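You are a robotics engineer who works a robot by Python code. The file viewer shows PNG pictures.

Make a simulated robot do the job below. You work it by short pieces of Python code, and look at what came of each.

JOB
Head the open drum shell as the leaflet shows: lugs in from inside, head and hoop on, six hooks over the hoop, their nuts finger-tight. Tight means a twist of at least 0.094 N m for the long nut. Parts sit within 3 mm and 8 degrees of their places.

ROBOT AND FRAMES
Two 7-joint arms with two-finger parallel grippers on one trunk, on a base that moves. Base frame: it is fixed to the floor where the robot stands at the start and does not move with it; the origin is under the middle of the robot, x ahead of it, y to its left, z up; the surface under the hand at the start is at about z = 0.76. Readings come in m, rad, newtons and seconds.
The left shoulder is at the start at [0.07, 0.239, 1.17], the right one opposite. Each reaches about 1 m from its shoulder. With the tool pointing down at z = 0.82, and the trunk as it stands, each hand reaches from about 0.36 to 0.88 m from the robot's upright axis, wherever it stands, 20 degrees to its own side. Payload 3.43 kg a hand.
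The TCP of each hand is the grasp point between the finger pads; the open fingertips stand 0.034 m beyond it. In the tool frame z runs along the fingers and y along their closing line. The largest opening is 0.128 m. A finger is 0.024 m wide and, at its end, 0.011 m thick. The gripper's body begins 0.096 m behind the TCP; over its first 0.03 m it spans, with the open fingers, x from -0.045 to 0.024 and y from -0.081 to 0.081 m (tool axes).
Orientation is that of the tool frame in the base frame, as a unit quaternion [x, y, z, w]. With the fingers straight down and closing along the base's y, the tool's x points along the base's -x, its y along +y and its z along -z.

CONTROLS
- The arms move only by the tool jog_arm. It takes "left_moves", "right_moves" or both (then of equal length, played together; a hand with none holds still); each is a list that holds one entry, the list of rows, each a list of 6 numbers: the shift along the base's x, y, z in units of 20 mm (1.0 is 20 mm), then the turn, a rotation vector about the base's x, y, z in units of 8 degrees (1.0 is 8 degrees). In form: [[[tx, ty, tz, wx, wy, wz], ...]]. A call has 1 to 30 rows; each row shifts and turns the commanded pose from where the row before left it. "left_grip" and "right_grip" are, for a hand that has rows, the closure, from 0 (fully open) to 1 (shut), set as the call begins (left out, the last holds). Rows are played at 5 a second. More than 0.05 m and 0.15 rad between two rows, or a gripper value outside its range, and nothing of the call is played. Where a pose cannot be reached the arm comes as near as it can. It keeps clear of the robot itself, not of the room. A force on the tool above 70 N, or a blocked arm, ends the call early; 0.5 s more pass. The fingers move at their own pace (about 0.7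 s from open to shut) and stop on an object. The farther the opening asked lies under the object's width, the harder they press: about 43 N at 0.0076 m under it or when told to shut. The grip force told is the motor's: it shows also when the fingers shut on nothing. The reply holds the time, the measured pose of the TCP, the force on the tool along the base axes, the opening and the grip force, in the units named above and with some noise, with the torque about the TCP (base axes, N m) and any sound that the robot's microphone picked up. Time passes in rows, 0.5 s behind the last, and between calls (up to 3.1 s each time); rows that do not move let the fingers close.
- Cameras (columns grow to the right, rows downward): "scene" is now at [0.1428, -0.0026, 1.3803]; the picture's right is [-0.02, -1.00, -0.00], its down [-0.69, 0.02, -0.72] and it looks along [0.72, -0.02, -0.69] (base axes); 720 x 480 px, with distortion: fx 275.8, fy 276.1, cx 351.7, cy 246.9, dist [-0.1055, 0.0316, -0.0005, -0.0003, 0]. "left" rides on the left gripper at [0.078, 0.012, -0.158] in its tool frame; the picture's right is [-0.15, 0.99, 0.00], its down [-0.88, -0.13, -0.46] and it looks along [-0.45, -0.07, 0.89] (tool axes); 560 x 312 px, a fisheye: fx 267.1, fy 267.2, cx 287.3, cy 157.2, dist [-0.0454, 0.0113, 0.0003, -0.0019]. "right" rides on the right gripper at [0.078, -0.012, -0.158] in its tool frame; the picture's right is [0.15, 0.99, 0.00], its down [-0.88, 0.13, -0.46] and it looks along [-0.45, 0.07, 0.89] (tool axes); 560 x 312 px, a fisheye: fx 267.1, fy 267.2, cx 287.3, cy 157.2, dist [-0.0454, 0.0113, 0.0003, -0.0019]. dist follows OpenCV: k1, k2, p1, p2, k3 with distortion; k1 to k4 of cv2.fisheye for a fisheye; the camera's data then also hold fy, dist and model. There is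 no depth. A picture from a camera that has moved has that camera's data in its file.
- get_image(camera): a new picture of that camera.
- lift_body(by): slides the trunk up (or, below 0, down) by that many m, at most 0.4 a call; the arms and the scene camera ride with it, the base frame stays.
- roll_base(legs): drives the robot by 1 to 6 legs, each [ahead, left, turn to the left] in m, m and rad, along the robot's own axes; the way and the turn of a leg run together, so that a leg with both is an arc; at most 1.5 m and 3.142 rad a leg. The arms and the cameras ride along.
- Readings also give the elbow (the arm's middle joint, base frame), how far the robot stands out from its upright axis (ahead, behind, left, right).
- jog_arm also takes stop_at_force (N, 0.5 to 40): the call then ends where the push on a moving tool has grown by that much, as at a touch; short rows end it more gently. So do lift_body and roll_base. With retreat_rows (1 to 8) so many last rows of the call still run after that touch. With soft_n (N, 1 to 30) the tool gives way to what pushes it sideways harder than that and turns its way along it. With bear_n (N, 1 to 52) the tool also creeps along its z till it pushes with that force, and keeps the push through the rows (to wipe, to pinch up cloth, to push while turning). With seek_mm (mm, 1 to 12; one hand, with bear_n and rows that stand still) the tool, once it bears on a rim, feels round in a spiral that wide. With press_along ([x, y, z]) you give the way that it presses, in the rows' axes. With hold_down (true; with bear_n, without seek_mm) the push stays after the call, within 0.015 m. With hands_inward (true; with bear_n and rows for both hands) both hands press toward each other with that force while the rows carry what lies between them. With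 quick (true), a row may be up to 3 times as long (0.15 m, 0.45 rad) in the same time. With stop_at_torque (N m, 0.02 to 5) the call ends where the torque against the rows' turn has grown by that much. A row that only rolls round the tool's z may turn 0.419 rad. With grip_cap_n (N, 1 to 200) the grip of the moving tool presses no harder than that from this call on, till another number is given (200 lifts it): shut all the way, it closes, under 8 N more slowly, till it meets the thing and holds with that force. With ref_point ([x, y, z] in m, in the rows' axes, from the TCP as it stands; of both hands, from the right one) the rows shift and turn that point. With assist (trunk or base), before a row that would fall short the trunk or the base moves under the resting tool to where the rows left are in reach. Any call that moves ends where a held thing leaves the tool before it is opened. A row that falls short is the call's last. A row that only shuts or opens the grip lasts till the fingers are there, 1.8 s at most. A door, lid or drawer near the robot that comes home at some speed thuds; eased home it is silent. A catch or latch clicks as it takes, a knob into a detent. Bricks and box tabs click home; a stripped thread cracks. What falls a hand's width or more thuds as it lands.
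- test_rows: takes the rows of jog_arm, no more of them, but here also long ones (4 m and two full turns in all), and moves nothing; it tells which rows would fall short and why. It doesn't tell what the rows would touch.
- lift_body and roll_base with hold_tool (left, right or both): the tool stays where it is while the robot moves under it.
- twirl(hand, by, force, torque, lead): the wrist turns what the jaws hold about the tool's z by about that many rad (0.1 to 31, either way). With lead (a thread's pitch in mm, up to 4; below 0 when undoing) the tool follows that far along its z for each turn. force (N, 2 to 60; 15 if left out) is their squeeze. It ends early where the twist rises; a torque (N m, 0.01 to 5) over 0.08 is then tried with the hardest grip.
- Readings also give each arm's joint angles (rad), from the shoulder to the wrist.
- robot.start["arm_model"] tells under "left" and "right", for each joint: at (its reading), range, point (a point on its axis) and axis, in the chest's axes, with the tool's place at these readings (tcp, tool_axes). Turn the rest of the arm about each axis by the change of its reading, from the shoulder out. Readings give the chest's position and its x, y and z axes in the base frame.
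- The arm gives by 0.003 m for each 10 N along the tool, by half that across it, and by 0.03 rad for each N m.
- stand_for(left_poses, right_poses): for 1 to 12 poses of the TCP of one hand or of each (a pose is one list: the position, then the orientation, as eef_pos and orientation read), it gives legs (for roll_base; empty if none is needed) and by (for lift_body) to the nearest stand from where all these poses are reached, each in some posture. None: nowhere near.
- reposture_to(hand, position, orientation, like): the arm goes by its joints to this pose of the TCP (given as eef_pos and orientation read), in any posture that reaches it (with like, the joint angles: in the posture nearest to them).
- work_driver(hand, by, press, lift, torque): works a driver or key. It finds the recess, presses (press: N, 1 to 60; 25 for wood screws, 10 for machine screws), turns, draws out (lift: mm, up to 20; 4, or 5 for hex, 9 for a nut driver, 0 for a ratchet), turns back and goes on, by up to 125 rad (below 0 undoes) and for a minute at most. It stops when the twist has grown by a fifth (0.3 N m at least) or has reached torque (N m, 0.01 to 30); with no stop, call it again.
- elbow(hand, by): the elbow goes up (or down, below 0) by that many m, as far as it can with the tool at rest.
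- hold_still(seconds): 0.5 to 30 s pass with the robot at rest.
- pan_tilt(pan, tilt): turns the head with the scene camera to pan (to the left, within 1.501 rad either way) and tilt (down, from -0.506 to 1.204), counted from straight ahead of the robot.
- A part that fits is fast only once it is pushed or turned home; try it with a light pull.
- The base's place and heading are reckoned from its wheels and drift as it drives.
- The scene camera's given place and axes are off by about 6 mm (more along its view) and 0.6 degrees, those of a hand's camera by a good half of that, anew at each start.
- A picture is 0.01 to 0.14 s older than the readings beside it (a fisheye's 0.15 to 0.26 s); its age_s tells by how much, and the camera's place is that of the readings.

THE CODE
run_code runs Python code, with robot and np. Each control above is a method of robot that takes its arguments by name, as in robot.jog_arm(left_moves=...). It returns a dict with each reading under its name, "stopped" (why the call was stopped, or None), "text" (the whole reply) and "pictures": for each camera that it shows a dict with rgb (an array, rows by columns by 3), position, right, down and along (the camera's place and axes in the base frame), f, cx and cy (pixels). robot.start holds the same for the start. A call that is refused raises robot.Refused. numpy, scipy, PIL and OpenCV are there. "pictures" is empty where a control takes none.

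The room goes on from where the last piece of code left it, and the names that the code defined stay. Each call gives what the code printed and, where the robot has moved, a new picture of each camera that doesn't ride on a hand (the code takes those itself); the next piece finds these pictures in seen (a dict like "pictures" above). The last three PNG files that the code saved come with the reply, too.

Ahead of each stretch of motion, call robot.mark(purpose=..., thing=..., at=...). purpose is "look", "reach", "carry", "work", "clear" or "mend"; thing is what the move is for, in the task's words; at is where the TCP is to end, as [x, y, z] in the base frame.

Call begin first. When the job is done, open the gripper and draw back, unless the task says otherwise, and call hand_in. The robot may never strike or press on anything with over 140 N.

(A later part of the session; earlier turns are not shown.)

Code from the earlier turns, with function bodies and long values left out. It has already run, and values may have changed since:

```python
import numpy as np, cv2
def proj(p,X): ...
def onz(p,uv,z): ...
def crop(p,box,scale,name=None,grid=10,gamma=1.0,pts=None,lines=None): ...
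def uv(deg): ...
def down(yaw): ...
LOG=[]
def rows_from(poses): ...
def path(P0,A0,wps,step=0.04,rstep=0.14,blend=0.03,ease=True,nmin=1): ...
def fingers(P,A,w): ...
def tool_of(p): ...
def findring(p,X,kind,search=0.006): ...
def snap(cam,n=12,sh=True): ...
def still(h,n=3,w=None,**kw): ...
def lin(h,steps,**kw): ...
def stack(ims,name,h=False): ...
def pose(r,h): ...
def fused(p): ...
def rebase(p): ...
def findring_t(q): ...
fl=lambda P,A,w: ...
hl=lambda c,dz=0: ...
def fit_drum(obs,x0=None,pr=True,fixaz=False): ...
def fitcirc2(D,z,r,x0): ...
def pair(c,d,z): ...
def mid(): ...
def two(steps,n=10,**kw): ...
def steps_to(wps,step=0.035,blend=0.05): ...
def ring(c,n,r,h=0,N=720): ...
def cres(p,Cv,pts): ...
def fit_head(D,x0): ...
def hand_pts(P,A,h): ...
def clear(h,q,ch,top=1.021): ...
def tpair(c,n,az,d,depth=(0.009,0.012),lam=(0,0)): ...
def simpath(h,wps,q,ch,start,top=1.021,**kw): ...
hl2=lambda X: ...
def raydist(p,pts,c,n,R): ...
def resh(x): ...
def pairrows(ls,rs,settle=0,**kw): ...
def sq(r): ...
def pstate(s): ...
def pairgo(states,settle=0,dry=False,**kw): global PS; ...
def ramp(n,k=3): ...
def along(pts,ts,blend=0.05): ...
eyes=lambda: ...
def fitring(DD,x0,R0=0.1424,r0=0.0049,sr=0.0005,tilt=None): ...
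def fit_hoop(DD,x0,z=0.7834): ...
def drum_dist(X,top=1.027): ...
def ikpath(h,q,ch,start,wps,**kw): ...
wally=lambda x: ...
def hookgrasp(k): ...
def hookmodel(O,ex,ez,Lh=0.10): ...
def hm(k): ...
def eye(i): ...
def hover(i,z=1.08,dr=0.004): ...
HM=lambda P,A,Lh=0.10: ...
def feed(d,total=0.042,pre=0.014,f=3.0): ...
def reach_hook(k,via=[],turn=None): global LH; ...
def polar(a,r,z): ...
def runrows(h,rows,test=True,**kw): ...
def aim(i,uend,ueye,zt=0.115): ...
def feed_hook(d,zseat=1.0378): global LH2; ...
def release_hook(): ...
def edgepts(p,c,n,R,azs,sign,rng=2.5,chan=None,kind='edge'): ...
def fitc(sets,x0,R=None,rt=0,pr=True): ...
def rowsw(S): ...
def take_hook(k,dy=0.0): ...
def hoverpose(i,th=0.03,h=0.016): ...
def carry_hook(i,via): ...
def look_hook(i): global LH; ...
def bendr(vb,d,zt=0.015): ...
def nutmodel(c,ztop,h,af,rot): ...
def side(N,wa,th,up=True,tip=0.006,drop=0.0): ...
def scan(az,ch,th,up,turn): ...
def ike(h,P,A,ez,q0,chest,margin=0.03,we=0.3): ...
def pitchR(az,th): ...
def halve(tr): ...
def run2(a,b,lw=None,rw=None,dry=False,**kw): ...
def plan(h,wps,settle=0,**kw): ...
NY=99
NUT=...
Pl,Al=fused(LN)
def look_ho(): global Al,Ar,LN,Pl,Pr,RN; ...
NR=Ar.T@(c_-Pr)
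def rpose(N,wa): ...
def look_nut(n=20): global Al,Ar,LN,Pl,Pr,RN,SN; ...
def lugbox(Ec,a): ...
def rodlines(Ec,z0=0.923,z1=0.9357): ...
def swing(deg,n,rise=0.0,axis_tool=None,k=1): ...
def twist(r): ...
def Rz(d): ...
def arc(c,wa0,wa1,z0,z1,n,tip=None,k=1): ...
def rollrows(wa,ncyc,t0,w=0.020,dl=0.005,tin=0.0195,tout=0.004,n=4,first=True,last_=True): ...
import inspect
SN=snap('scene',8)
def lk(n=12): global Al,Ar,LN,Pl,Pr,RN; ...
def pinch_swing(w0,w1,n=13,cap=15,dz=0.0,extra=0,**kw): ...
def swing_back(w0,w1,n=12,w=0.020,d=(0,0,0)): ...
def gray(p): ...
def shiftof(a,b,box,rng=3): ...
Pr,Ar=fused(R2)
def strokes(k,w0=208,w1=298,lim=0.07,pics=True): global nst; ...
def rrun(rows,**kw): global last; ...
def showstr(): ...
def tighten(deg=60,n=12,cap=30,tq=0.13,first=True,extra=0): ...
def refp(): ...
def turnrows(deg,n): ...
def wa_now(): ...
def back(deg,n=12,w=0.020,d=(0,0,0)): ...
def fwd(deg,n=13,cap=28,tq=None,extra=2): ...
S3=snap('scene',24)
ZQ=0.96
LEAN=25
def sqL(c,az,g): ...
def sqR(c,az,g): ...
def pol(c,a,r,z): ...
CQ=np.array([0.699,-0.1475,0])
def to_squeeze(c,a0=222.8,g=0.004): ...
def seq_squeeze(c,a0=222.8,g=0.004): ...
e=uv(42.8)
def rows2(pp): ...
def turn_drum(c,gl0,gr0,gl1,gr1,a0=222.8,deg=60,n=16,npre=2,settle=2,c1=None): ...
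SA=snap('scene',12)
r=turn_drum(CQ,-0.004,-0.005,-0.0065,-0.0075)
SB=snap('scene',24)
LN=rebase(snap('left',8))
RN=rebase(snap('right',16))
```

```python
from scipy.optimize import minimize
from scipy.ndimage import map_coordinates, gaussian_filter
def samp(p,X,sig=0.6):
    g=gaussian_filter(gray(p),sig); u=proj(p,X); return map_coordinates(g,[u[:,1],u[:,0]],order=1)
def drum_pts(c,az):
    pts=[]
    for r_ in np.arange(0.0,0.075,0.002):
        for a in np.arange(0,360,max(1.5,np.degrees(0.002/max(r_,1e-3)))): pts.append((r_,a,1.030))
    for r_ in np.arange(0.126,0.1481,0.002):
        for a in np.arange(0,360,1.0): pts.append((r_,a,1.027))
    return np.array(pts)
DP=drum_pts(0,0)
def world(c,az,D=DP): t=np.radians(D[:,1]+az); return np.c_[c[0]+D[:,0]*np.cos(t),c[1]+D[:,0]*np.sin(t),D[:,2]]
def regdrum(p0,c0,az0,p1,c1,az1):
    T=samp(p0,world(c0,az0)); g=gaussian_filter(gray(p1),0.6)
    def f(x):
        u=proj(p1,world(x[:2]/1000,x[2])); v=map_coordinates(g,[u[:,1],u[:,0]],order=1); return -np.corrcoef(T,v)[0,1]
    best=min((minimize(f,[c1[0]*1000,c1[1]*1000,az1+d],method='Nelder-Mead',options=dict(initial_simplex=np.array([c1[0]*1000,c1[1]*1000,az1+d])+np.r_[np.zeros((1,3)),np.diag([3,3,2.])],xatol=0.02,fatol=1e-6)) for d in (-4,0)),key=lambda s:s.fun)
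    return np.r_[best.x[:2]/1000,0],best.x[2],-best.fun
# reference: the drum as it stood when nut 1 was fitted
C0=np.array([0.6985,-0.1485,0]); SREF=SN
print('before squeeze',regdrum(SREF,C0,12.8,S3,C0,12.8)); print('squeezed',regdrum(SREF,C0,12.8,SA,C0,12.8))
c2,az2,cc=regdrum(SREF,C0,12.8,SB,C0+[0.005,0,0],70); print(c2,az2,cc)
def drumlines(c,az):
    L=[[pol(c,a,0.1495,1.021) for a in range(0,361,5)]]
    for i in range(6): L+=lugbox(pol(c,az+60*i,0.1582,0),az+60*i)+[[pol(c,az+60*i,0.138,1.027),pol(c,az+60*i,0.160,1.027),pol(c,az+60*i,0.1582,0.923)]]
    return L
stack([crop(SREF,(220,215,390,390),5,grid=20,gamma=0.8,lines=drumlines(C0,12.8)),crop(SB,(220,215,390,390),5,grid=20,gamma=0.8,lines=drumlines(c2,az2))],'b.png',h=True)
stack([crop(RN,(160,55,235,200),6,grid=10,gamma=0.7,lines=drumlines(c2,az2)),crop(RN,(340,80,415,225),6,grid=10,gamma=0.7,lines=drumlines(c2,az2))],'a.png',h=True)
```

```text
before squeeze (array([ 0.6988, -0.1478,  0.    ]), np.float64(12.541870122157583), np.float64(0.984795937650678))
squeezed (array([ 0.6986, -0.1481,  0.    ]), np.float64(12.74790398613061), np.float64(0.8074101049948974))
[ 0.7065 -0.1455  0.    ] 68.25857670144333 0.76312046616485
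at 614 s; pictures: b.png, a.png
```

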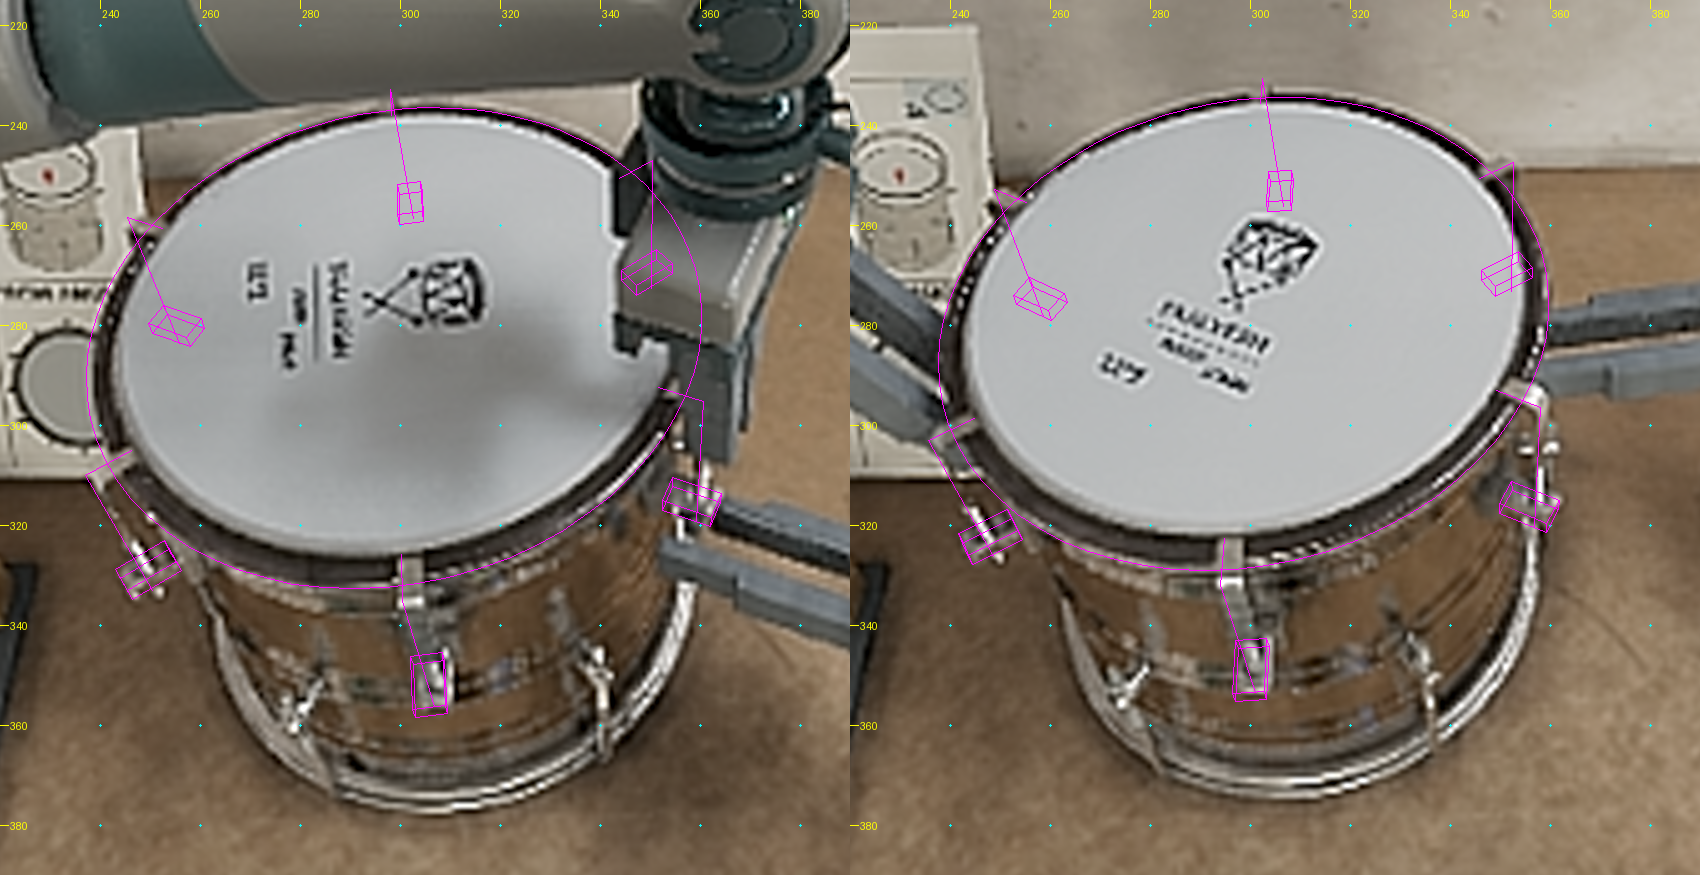

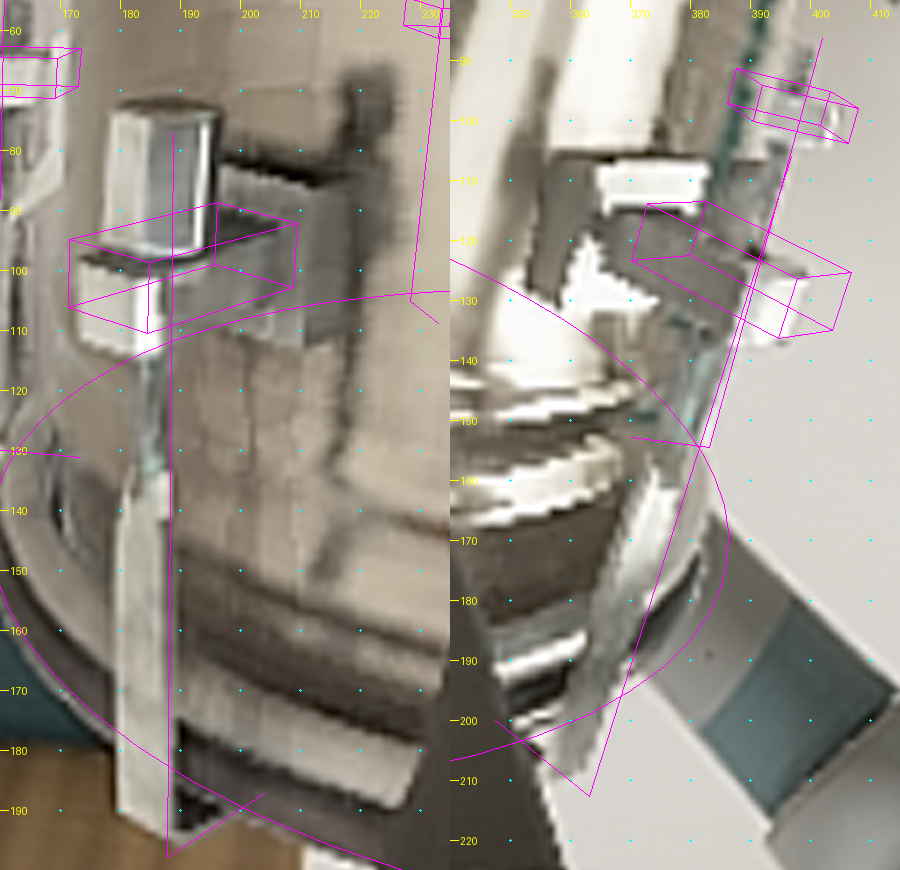

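```python
RINGP=np.array([(r_,a,1.027) for r_ in np.arange(0.122,0.1421,0.001) for a in np.arange(0,360,1.0)])
LOGOP=DP[DP[:,0]<0.08]
def regring(p0,c0,p1,c1,skip=()):
    D=RINGP
    for a0,a1 in skip: D=D[~((D[:,1]>=a0)&(D[:,1]<=a1))]
    T=samp(p0,world(c0,0,D)); g=gaussian_filter(gray(p1),0.6)
    def f(x):
        u=proj(p1,world(x/1000,0,D)); return -np.corrcoef(T,map_coordinates(g,[u[:,1],u[:,0]],order=1))[0,1]
    x0=np.array(c1[:2])*1000; s=minimize(f,x0,method='Nelder-Mead',options=dict(initial_simplex=x0+np.array([[0,0],[3,0],[0,3.]]),xatol=0.02,fatol=1e-7)); return np.r_[s.x/1000,0],-s.fun
def reglogo(p0,c0,az0,p1,c1,az1):
    T=samp(p0,world(c0,az0,LOGOP),0.8); g=gaussian_filter(gray(p1),0.8)
    def f(x):
        u=proj(p1,world(x[:2]/1000,x[2],LOGOP)); return -np.corrcoef(T,map_coordinates(g,[u[:,1],u[:,0]],order=1))[0,1]
    out=[]
    for d in (-4,0):
        for dx,dy in [(0,0),(3,0),(-3,0),(0,3),(0,-3)]:
            x0=np.array([c1[0]*1000+dx,c1[1]*1000+dy,az1+d]); out.append(minimize(f,x0,method='Nelder-Mead',options=dict(initial_simplex=x0+np.r_[np.zeros((1,3)),np.diag([2,2,2.])],xatol=0.03,fatol=1e-6)))
    s=min(out,key=lambda s:s.fun); return np.r_[s.x[:2]/1000,0],s.x[2],-s.fun
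CA=np.array([0.6986,-0.1481,0]); AZA=12.7
cB,cc=regring(SA,CA,SB,CA+[0.005,0,0]); print(cB,cc)
cl,azB,cc=reglogo(SA,CA,AZA,SB,cB,69); print(cl,azB,cc)
th=np.radians(azB-AZA); Rm=np.array([[np.cos(th),-np.sin(th)],[np.sin(th),np.cos(th)]]); dl=np.linalg.solve(np.eye(2)-Rm,(cl-cB)[:2]); print('centre offset in scene camera',dl)
print('eye',pol(cB,azB+180,0.157,0))
stack([crop(RN,(160,55,235,200),6,grid=10,gamma=0.7,lines=drumlines(cB,azB)),crop(RN,(340,80,415,225),6,grid=10,gamma=0.7,lines=drumlines(cB,azB))],'a.png',h=True)
crop(LN,(140,40,440,200),4,name='b.png',grid=50,gamma=0.8,lines=drumlines(cB,azB))
```

```text
[ 0.7072 -0.1443  0.    ] 0.9829433063539721
[ 0.7067 -0.1449  0.    ] 68.1964721442991 0.9472743573146092
centre offset in scene camera [ 0.0003 -0.0008]
eye [ 0.6489 -0.29    0.    ]
Traceback (most recent call last):
  File "code202", line 24, in <module>
    stack([crop(RN,(160,55,235,200),6,grid=10,gamma=0.7,lines=drumlines(cB,azB)),crop(RN,(340,80,415,225),6,grid=10,gamma=0.7,lines=drumlines(cB,azB))],'a.png',h=True)
           ~~~~^^^^^^^^^^^^^^^^^^^^^^^^^^^^^^^^^^^^^^^^^^^^^^^^^^^^^^^^^^^^^^^^^
TypeError: 'numpy.ndarray' object is not callable
at 614 s; pictures: none, as the robot has not moved
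```

```python
import dis
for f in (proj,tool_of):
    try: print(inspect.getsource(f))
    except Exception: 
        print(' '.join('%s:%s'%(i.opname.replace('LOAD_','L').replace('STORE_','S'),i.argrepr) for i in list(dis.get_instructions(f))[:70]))
import gc
cands=[o for o in gc.get_objects() if callable(o) and getattr(o,'__name__','')=='Rm']; print(cands)
print([k for k in SB.keys()])
```

```text
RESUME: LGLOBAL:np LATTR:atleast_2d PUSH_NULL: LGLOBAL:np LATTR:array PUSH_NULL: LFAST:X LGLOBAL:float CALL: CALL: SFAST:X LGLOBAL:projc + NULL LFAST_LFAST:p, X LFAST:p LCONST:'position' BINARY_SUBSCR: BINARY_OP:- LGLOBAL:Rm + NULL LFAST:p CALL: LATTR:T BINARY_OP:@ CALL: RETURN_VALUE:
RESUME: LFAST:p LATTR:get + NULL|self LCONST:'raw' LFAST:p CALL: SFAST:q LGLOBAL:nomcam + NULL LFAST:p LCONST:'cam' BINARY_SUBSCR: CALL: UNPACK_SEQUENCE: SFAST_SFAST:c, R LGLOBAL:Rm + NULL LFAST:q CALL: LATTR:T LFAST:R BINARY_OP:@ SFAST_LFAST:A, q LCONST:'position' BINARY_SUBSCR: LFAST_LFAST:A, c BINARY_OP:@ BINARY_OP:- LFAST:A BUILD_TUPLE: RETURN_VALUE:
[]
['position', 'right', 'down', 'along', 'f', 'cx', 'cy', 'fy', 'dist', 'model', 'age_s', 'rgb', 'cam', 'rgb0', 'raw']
at 614 s; pictures: none, as the robot has not moved
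```

```python
def Rm(p): return np.array([p['right'],p['down'],p['along']],float)
print(regring(SA,CA,SB,CA+[0.005,0,0]), tool_of(RN)[0], pose(last,'right')[0])
FUNCS={k:v for k,v in globals().items() if callable(v) and hasattr(v,'__code__')}
print(sorted(FUNCS))
stack([crop(RN,(160,55,235,200),6,grid=10,gamma=0.7,lines=drumlines(cB,azB)),crop(RN,(340,80,415,225),6,grid=10,gamma=0.7,lines=drumlines(cB,azB))],'a.png',h=True)
crop(LN,(140,40,440,200),4,name='b.png',grid=50,gamma=0.8,lines=drumlines(cB,azB))
```

```text
(array([ 0.7072, -0.1443,  0.    ]), np.float64(0.9829433063539724)) [ 0.7358 -0.3102  0.9589] [ 0.7361 -0.3102  0.9582]
['HM', 'Rm', 'Rz', '_go', '_go0', 'aim', 'along', 'arc', 'ba', 'back', 'bendr', 'best', 'both', 'box', 'boxfaces', 'brentq', 'camname', 'carry_hook', 'carry_lug', 'chest_at', 'chest_of', 'circle', 'clear', 'corr', 'cres', 'crop', 'down', 'drum_dist', 'drum_pts', 'drumlines', 'edgepts', 'endgrip', 'enh', 'enter', 'enter2', 'exit_wps', 'eye', 'eyes', 'f', 'f_', 'feed', 'feed_hook', 'findring', 'findring_t', 'fingers', 'fit_drum', 'fit_head', 'fit_hoop', 'fit_inhand', 'fitc', 'fitcirc', 'fitcirc2', 'fitline', 'fitring', 'fk', 'fl', 'fn', 'fused', 'fwd', 'gaussian_filter', 'gaussian_filter1d', 'go', 'grab_lug', 'graspT', 'gray', 'grip', 'halve', 'hand_pts', 'hl', 'hl2', 'hm', 'home', 'hookgrasp', 'hookmodel', 'hover', 'hoverpose', 'ik', 'ike', 'ikpath', 'intool', 'jpath', 'least_squares', 'lin', 'lk', 'look_ho', 'look_hook', 'look_nut', 'lsq', 'lugR', 'lugbox', 'lugfaces', 'luglines', 'lugpick', 'lugpose', 'lugtarget', 'lugview', 'map_coordinates', 'mid', 'minimize', 'mk', 'next_lug', 'nomcam', 'nutmodel', 'onplane', 'onz', 'pair', 'pairgo', 'pairrows', 'patch', 'path', 'photores', 'pinch_swing', 'pitchR', 'plan', 'planeview', 'pol', 'polar',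 'pose', 'proj', 'projc', 'pstate', 'quat', 'ramp', 'ray', 'rayc', 'raydist', 'reach_hook', 'rebase', 'refine_lug', 'refp', 'regdrum', 'reglogo', 'regring', 'rel', 'release_hook', 'render', 'res', 'resh', 'ring', 'rl', 'rodlines', 'roi_of', 'rollrows', 'rows2', 'rows_from', 'rowsw', 'rpose', 'rrun', 'run2', 'runrows', 'samp', 'save', 'scan', 'seq_squeeze', 'sharp', 'shift', 'shiftof', 'show', 'showstr', 'side', 'simpath', 'snap', 'sockl', 'sockoff', 'sols', 'sq', 'sqL', 'sqR', 'stack', 'steps_to', 'still', 'strokes', 'swing', 'swing_back', 'take_hook', 'tighten', 'to_squeeze', 'toolR', 'tool_of', 'topview', 'tpair', 'tri', 'turn_drum', 'turnrows', 'twist', 'two', 'uv', 'wa_now', 'wally', 'world']
at 614 s; pictures: a.png, b.png
```

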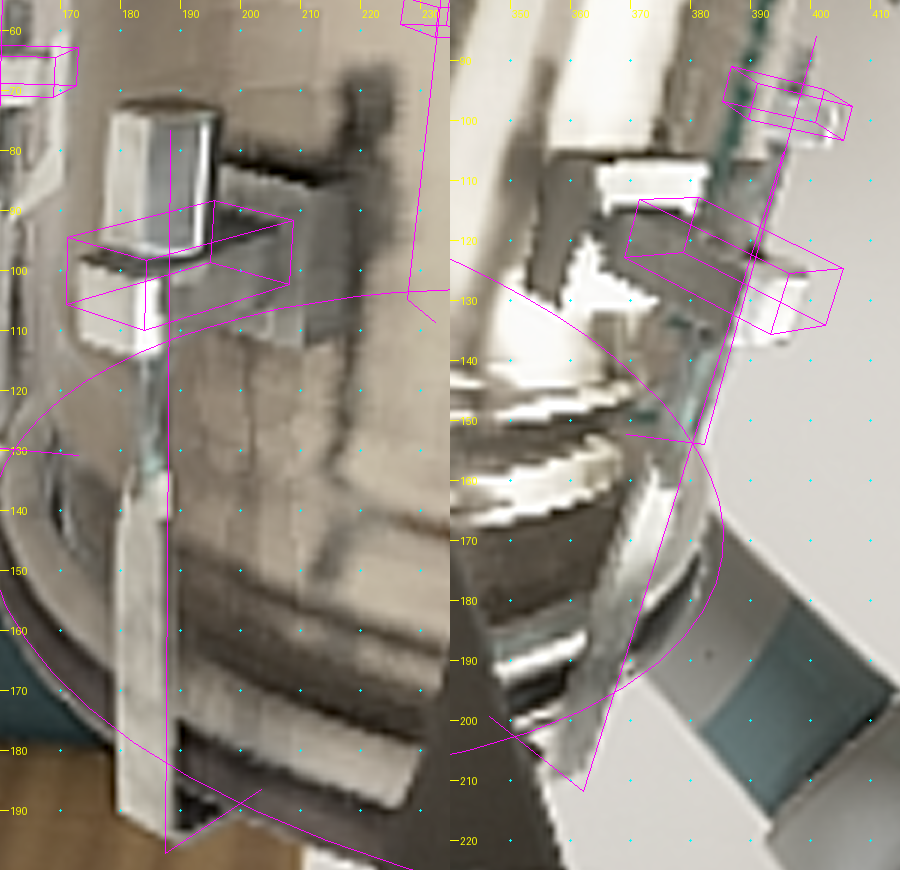

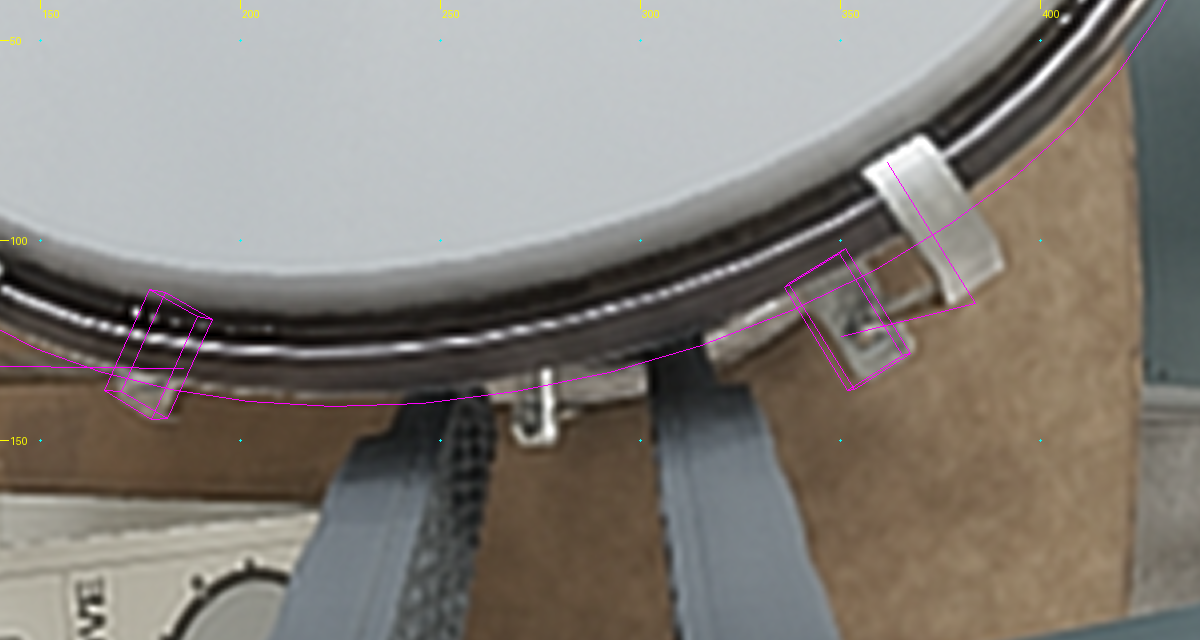

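```python
def test_strokes(E,az,half=50):
    s=0.026; tgt=lambda w:(np.r_[E[:2],0.914]+s*uv(w),pitchR(w+180,0))
    pp=path(*pose(last,'right'),[(np.r_[E[:2],0.914]+0.09*uv(az),pitchR(az+180,0)),tgt(az)],step=0.05,ease=False)
    pp+=[tgt(w) for w in np.linspace(az,az-half,7)[1:]]+[tgt(w) for w in np.linspace(az-half,az+half,13)[1:]]
    rows=rows_from(pp); print(az,len(rows),robot.test_rows(right_moves=[rows])['text'])
test_strokes(pol(cB,248.2,0.157,0),248.2)
test_strokes(pol(CQ,254,0.157,0),254)
test_strokes(pol(CQ,254,0.157,0),254,55)
test_strokes(pol(CQ,254,0.157,0),254,61)
```

```text
248.2 24 every row is in reach
254 23 every row is in reach
254 23 every row is in reach
254 23 every row is in reach
at 614 s; pictures: scene
```

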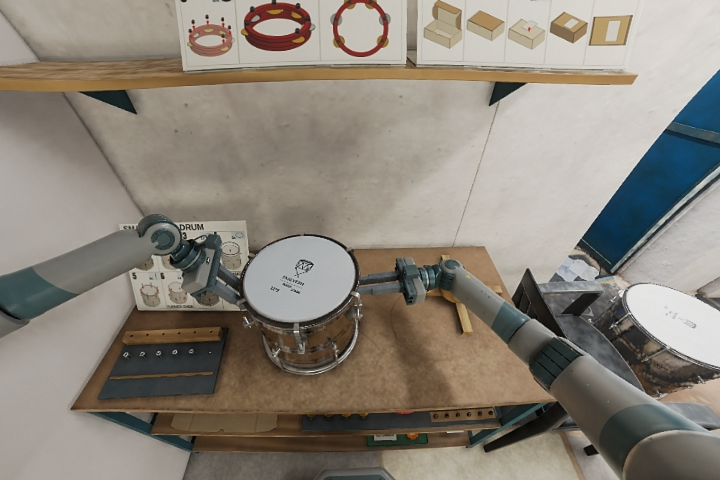

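```python
CD=cB.copy(); WA=248.2
def ho_pose(c,az):
    nt=pol(c,az,0.215,0.925); return side(nt-[0,0,0.0021],az,0,False,tip=0.008)
def leave_drum(c,a1,gl,gr,N,cnew,az,zh=0.846):
    PL,AL=sqL(c,a1-180,gl); PR,AR_=sqR(c,a1,gr)
    Pn=np.r_[N[:2],zh]; An=down(NY)
    a=rows2(path(PL,AL,[(PL+0.035*uv(a1-180),AL),(np.r_[N[0]+0.012,N[1]-0.035,0.925],An),(Pn,An)],blend=0.03,step=0.035))
    PH,AH=ho_pose(cnew,az)
    b=rows2(path(PR,AR_,[(PR+0.065*uv(a1),AR_),(PH,AH)],blend=0.03,nmin=len(a)))
    robot.mark(purpose='reach',thing='long nut',at=[float(v) for v in np.r_[N[:2],0.814]])
    return run2(a+[[0.]*6],b+[[0.]*6],lw=0.03,rw=0.03)
print(NUT)
r=leave_drum(CQ,282.8,-0.0063,-0.0077,NUT[1],CD,WA)
print(pose(r,'right')[0]-ho_pose(CD,WA)[0])
def look_pick(i,z=0.789):
    global LN,Pl,Al
    LN=rebase(snap('left',16)); Pl,Al=fused(LN); print('left',Pl)
    N=np.r_[NUT[i][:2],z]; u=proj(LN,N)[0]
    stack([crop(LN,(u[0]-30,u[1]-30,u[0]+30,u[1]+30),10,grid=5,gamma=0.8,lines=nutmodel(N,z,0.0165,0.013,9)),crop(LN,(u[0]-30,u[1]-30,u[0]+30,u[1]+30),10,grid=5,gamma=0.8)],'b.png',h=True)
    try: print(findring(LN,N,'nut'))
    except Exception as e_: print(e_)
    return u
print(look_pick(1)); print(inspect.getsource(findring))
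```

```text
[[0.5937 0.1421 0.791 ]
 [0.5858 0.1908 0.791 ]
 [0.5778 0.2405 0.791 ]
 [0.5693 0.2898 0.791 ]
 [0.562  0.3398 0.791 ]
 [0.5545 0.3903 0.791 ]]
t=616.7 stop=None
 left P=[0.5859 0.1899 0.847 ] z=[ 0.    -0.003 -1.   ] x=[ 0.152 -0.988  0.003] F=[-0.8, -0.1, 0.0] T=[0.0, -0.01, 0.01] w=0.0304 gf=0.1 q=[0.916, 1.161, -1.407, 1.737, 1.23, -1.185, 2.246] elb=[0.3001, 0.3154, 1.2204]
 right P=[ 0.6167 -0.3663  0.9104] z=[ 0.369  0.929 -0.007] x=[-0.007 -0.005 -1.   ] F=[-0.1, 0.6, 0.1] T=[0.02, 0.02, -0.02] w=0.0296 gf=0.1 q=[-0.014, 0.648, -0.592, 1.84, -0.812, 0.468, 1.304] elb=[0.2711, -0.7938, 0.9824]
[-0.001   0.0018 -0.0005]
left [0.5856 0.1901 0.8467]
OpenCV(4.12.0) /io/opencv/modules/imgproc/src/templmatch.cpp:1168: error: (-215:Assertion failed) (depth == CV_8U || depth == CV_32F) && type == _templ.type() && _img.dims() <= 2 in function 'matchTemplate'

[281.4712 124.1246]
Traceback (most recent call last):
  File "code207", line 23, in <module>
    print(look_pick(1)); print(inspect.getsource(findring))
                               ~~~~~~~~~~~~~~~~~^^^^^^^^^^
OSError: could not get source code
at 617 s; pictures: scene, b.png
```

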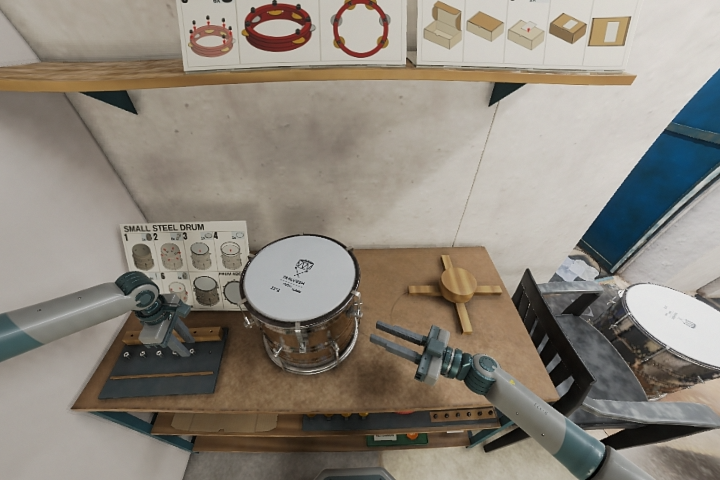

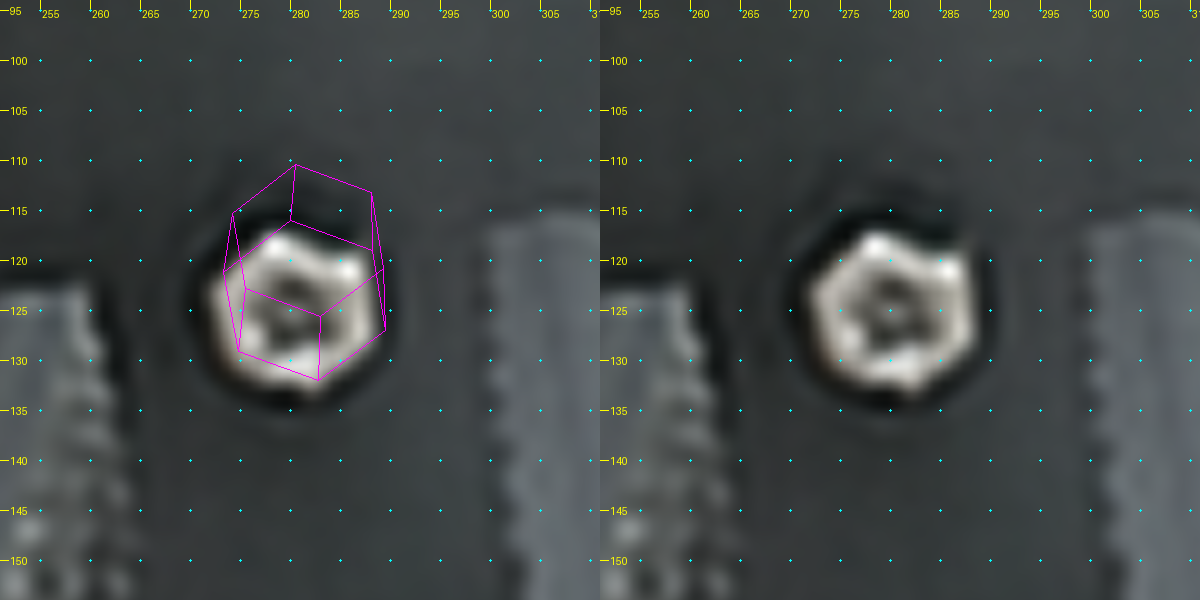

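```python
def nut_px(p,u0):
    g=gray(p); best=None; t=np.radians(np.arange(0,360,10))
    for dx in np.arange(-7,7.01,0.2):
        for dy in np.arange(-7,7.01,0.2):
            f=lambda R:map_coordinates(g,[u0[1]+dy+R*np.sin(t),u0[0]+dx+R*np.cos(t)],order=1).mean()
            s=f(5.8)-f(9.0)
            if best is None or s>best[0]: best=(s,u0[0]+dx,u0[1]+dy)
    return np.array(best[1:])
def pick_nut(i,px=None):
    global NP
    u=nut_px(LN,proj(LN,np.r_[NUT[i][:2],0.789])[0]) if px is None else px
    NP=np.array(onz(LN,u,0.789)).ravel(); print('px',u,'nut',NP)
    d=np.r_[NP[:2],0.814]-Pl; print('move',d)
    assert np.hypot(*d[:2])<0.006
    s=np.diff(np.r_[0,ramp(5,1)]); dxy=np.r_[d[:2],0]*0.85
    steps=[[0,0,d[2]*k]+dxy*w_ for k,w_ in zip(s,[0.5,0.5,0,0,0])]
    r=lin('left',steps+[[0,0,0]],stop_at_force=None) if False else lin('left',steps+[[0,0,0]])
    return r
r=pick_nut(1)
r=still('left',2,w=0.0,grip_cap_n=28)
LP=rebase(snap('left',16)); Pl,Al=fused(LP); print(Pl)
crop(LP,(245,110,320,185),8,name='b.png',grid=5,gamma=0.8,lines=nutmodel(NP,0.789,0.0165,0.013,9))
```

```text
px [280.4712 125.1246] nut [0.5867 0.1917 0.789 ]
move [ 0.0011  0.0016 -0.0327]
t=618.1 stop=None
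 left P=[0.5861 0.1907 0.8157] z=[ 0.002 -0.001 -1.   ] x=[ 0.155 -0.988  0.002] F=[-0.2, -0.1, -0.9] T=[0.01, 0.0, 0.01] w=0.0304 gf=0.3 q=[0.876, 1.124, -1.414, 1.672, 1.21, -1.136, 2.231] elb=[0.306, 0.3101, 1.2041]
t=619.5 stop=None
 left P=[0.5872 0.1917 0.8134] z=[ 0.003 -0.003 -1.   ] x=[ 0.155 -0.988  0.003] F=[0.6, -0.5, -0.3] T=[0.02, -0.01, 0.03] w=0.0125 gf=22.7 q=[0.873, 1.124, -1.412, 1.674, 1.208, -1.133, 2.231] elb=[0.306, 0.3101, 1.2041]
[0.5869 0.1915 0.8135]
at 620 s; pictures: scene, b.png
```

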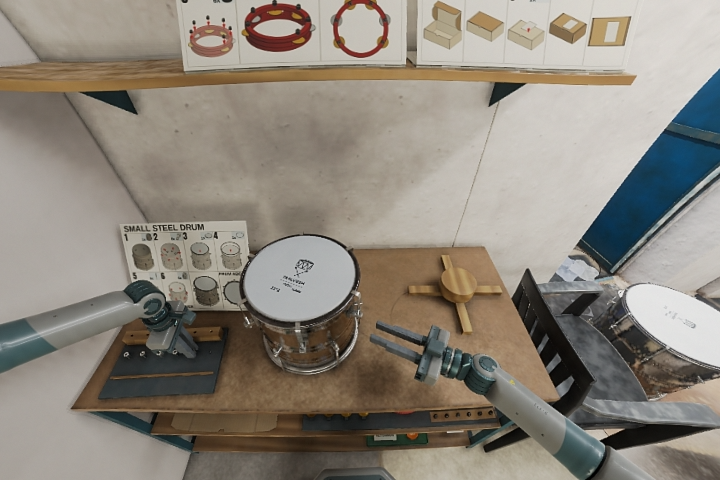

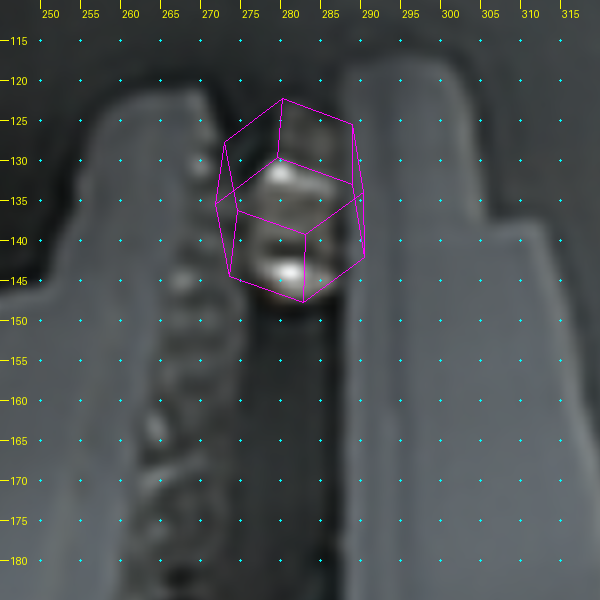

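```python
def carry_nut(az):
    global NL,Pr,Ar
    NL=Al.T@(NP-Pl); print('nut top in left tool',NL)
    RW=rebase(snap('right',12)); Pr,Ar=fused(RW)
    ax=Pr+Ar@[0,0,0.0255]; A1=down(az-180)
    PT=np.r_[ax[:2]-(A1@[NL[0],0,0])[:2],ax[2]+0.012+0.0018+0.034+0.0005]
    robot.mark(purpose='carry',thing='long nut',at=[float(v) for v in PT])
    up=[[0,0,v] for v in (0.002,0.003,0.004,0.005,0.007,0.01)]; P1=Pl+np.sum(up,0); A0=Al
    wps=[(P1+[0,0,0.05],A0),(np.array([0.612,0.13,1.05]),A0),(np.array([0.615,0.03,1.10]),down(90)),(np.r_[PT[:2],1.10],A1),(PT+[0,0,0.03],A1)]
    rows=rowsw(up)+rows2(path(P1,A0,wps,blend=0.035,step=0.04))+rowsw([[0,0,-v] for v in (0.013,0.009,0.005,0.003)])+[[0.]*6]
    r=runrows('left',rows); print('target',PT); return r
def look_ho2():
    global LN,RN,Pl,Al,Pr,Ar,NT_R
    LN=rebase(snap('left',16)); RN=rebase(snap('right',24))
    Pl,Al=fused(LN); Pr,Ar=fused(RN); nt=Pl+Al@NL
    nm=nutmodel(nt,nt[2],0.017,0.013,WA+90)
    stack([crop(LN,(240,90,330,180),7,grid=10,gamma=0.7,lines=fingers(Pr,Ar,last['right_gripper_width'])),crop(RN,(240,110,330,200),7,grid=10,gamma=0.7,lines=nm+fl(Pl,Al,0.013))],'b.png',h=True)
    NT_R=Ar.T@(nt-Pr); print('nut top in right tool',NT_R,'finger gap',(Pl+0.034*Al[:,2])[2]-(Pr+Ar@[-0.012,0,0.025])[2])
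r=carry_nut(WA); look_ho2()
```

```text
nut top in left tool [-0.0003  0.0002  0.0245]
t=628.3 stop=None
 left P=[ 0.6265 -0.3418  0.9576] z=[-0.002  0.006 -1.   ] x=[-0.372 -0.928 -0.005] F=[-0.8, 0.5, -0.2] T=[-0.02, 0.05, -0.02] w=0.0125 gf=22.7 q=[1.23, 0.147, -1.557, 1.78, 1.23, -1.609, 2.716] elb=[0.5741, -0.0083, 1.196]
target [ 0.6264 -0.3427  0.9585]
nut top in right tool [-0.023   0.0014  0.0277] finger gap 0.0015273218981666226
at 628 s; pictures: scene, b.png
```

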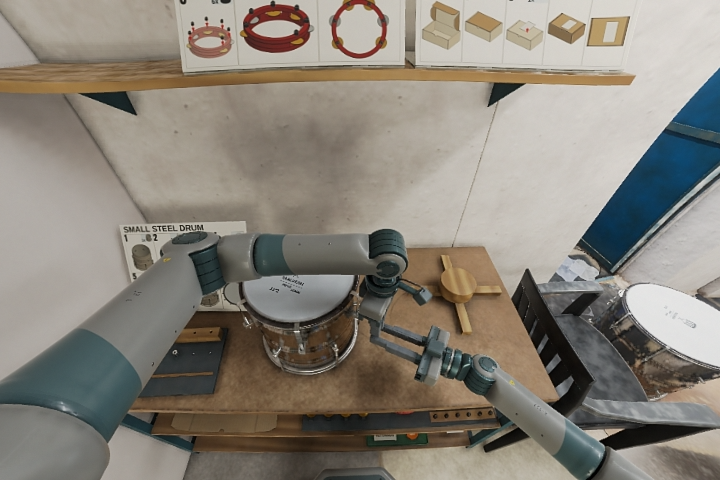

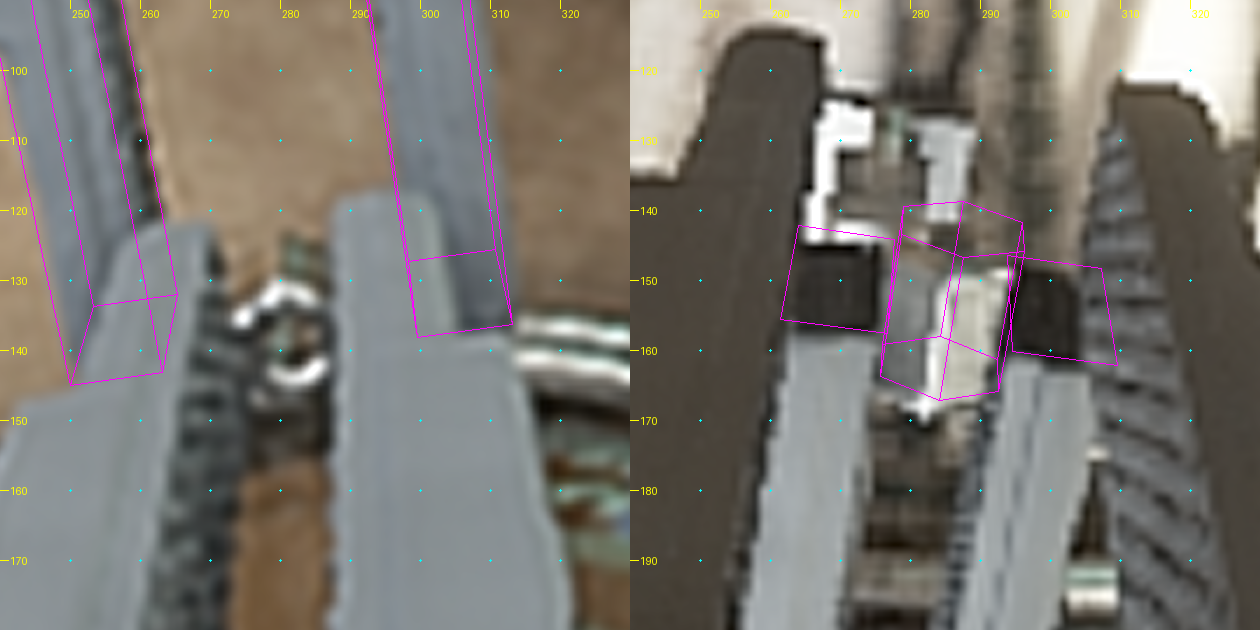

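```python
robot.mark(purpose='carry',thing='long nut',at=[float(v) for v in Pr])
r=rrun([[0.]*6]*2,right_grip=1.0,grip_cap_n=30)
assert 0.0105<r['right_gripper_width']<0.015
look_ho2()
```

```text
t=629.5 wa 248.3 nut [ 0.6262 -0.3451  0.9333] w 0.0122 gf 24 twist -0.009 F [-0.69, 0.35, -0.08] leftF [0.49, -0.47, -0.36] leftTz 0.03 q6 0.47  
nut top in right tool [-0.0228  0.0006  0.0271] finger gap 0.001248511020804588
at 630 s; pictures: scene, b.png
```

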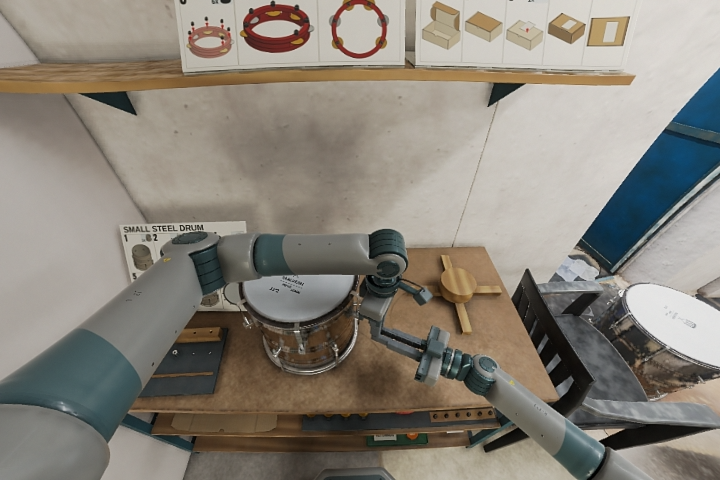

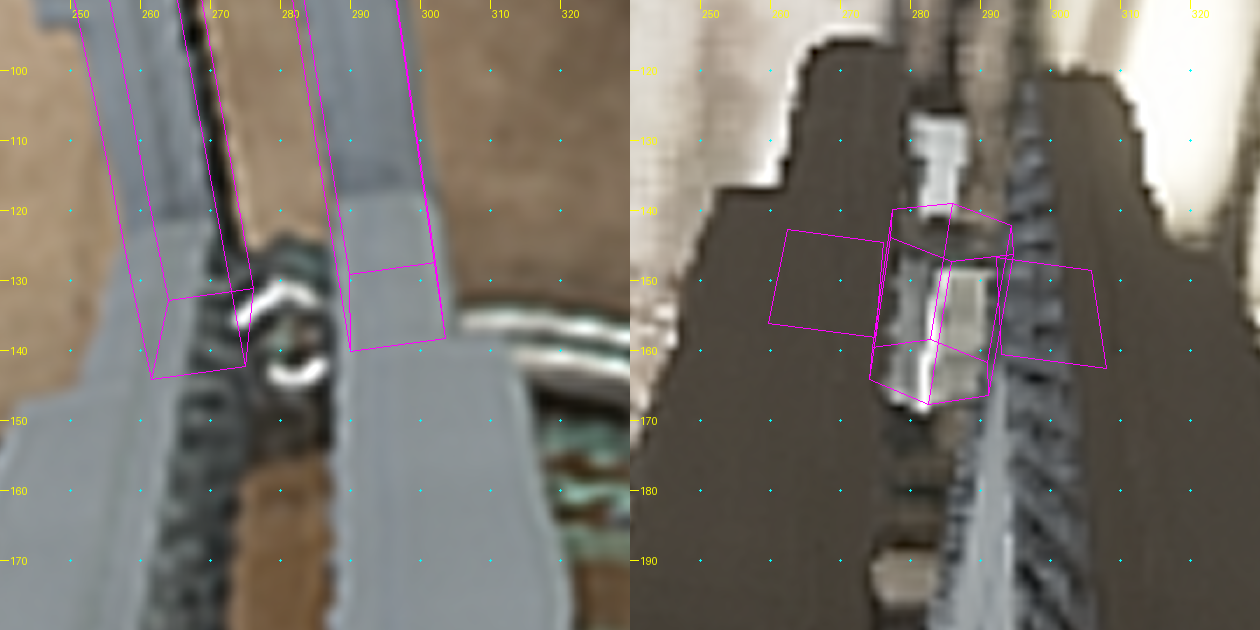

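```python
def to_rod(c,az,NRv):
    global NR
    NR=np.array(NRv)
    E=pol(c,az+0.9,0.1567,0.9165); PH=pol(c,az+0.4,0.1665,1.0385); AH=down(az-180)
    robot.mark(purpose='carry',thing='long nut',at=[float(v) for v in rpose(E,az)[0]])
    a=[[0.]*6]+rows2(path(Pl,Al,[(np.r_[Pl[:2],1.0385],AH),(PH,AH)],blend=0.02,step=0.02))+[[0.]*6]
    PE,AE=rpose(E,az)
    b=[[0.]*6]*3+rows2(path(Pr,Ar,[(np.r_[Pr[:2],PE[2]]+0.01*Ar[:,2],AE),(PE,AE)],blend=0.008,step=0.015))+[[0.]*6]
    return run2(a,b,lw=0.03)
def look_nut2(n=20):
    global LN,RN,SN,Pl,Al,Pr,Ar
    LN=rebase(snap('left',n)); RN=rebase(snap('right',n)); SN=snap('scene',n); Pl,Al=fused(LN); Pr,Ar=fused(RN)
    nt=Pr+Ar@NR; print('nut top',nt,'r %.4f az %.2f'%(np.hypot(*(nt-CD)[:2]),np.degrees(np.arctan2(*(nt-CD)[1::-1]))%360),'left',Pl)
    u=proj(SN,nt)[0]
    stack([crop(LN,(250,90,315,190),8,grid=10,gamma=0.7),crop(RN,(260,130,315,219),9,grid=5,gamma=0.7),crop(SN,(u[0]-12,u[1]-28,u[0]+12,u[1]+12),20,grid=5,gamma=0.7)],'b.png',h=True)
r=to_rod(CD,WA,[-0.0232,0.0002,0.0265]); look_nut2()
```

```text
t=632.7 stop=None
 left P=[ 0.6451 -0.2993  1.0391] z=[ 0.002 -0.003 -1.   ] x=[-0.371 -0.929  0.002] F=[0.4, -0.1, 0.1] T=[-0.02, 0.01, 0.02] w=0.0303 gf=0.1 q=[1.342, 0.237, -1.457, 1.854, 1.368, -1.684, 2.681] elb=[0.5831, 0.0316, 1.2445]
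 right P=[ 0.6412 -0.3132  0.8928] z=[ 0.374  0.927 -0.   ] x=[ 0.005 -0.002 -1.   ] F=[-1.0, 0.0, 1.3] T=[0.0, 0.01, -0.03] w=0.0122 gf=24.0 q=[0.077, 0.531, -0.661, 1.737, -0.878, 0.443, 1.312] elb=[0.2997, -0.7473, 0.9573]
nut top [ 0.651  -0.2886  0.9162] r 0.1549 az 248.73 left [ 0.6451 -0.2994  1.0393]
at 633 s; pictures: scene, b.png
```

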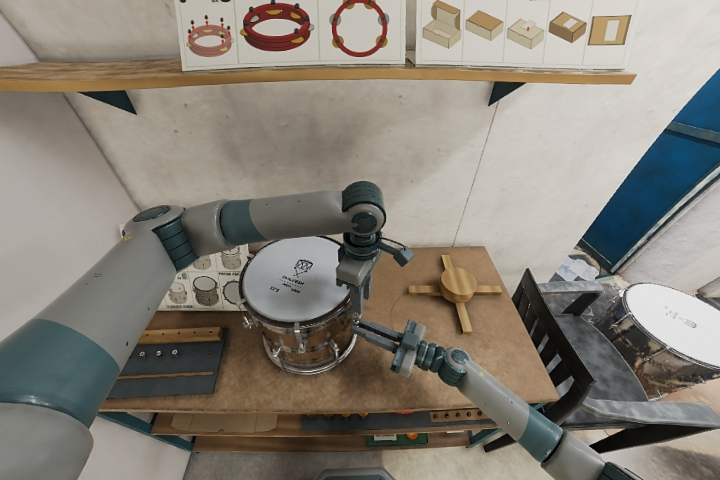

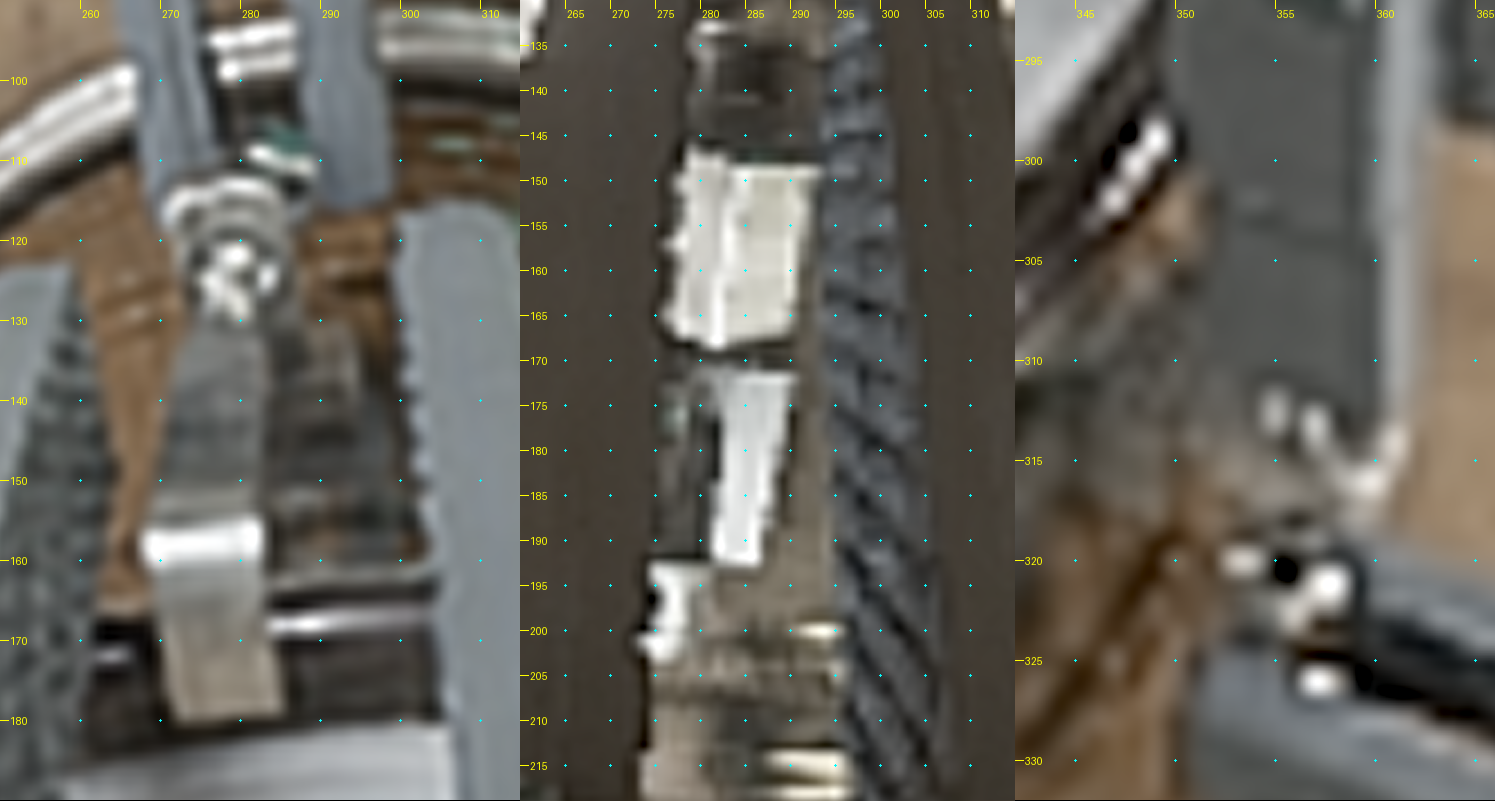

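```python
def adjust(dl_t,dl_r,dr_t,dr_r,dr_z=0.0,az=None,k=0.85,pinch=False):
    az=WA if az is None else az
    t=uv(az+90); e=uv(az); L=(dl_t*t+dl_r*e)*k; R=(dr_t*t+dr_r*e+np.array([0,0,dr_z]))*k
    r=robot.jog_arm(left_moves=[rowsw([L/2,L/2])+[[0.]*6]],right_moves=[rowsw([R/2,R/2])+[[0.]*6]]); LOG.append(r); globals()['last']=r
    if pinch: r=still('left',2,w=0.0,grip_cap_n=20)
    return r
r=adjust(0.0036,-0.0023,0.0040,0.0,pinch=True); look_nut2()
```

```text
t=635.2 stop=None
 left P=[ 0.6497 -0.2981  1.0391] z=[-0.002 -0.001 -1.   ] x=[-0.372 -0.928  0.002] F=[0.4, 0.6, 0.8] T=[-0.03, 0.01, 0.0] w=0.0093 gf=18.8 q=[1.344, 0.237, -1.456, 1.836, 1.372, -1.684, 2.665] elb=[0.5796, 0.0337, 1.2441]
nut top [ 0.6544 -0.2895  0.9159] r 0.1545 az 250.04 left [ 0.6497 -0.298   1.0393]
at 635 s; pictures: scene, b.png
```

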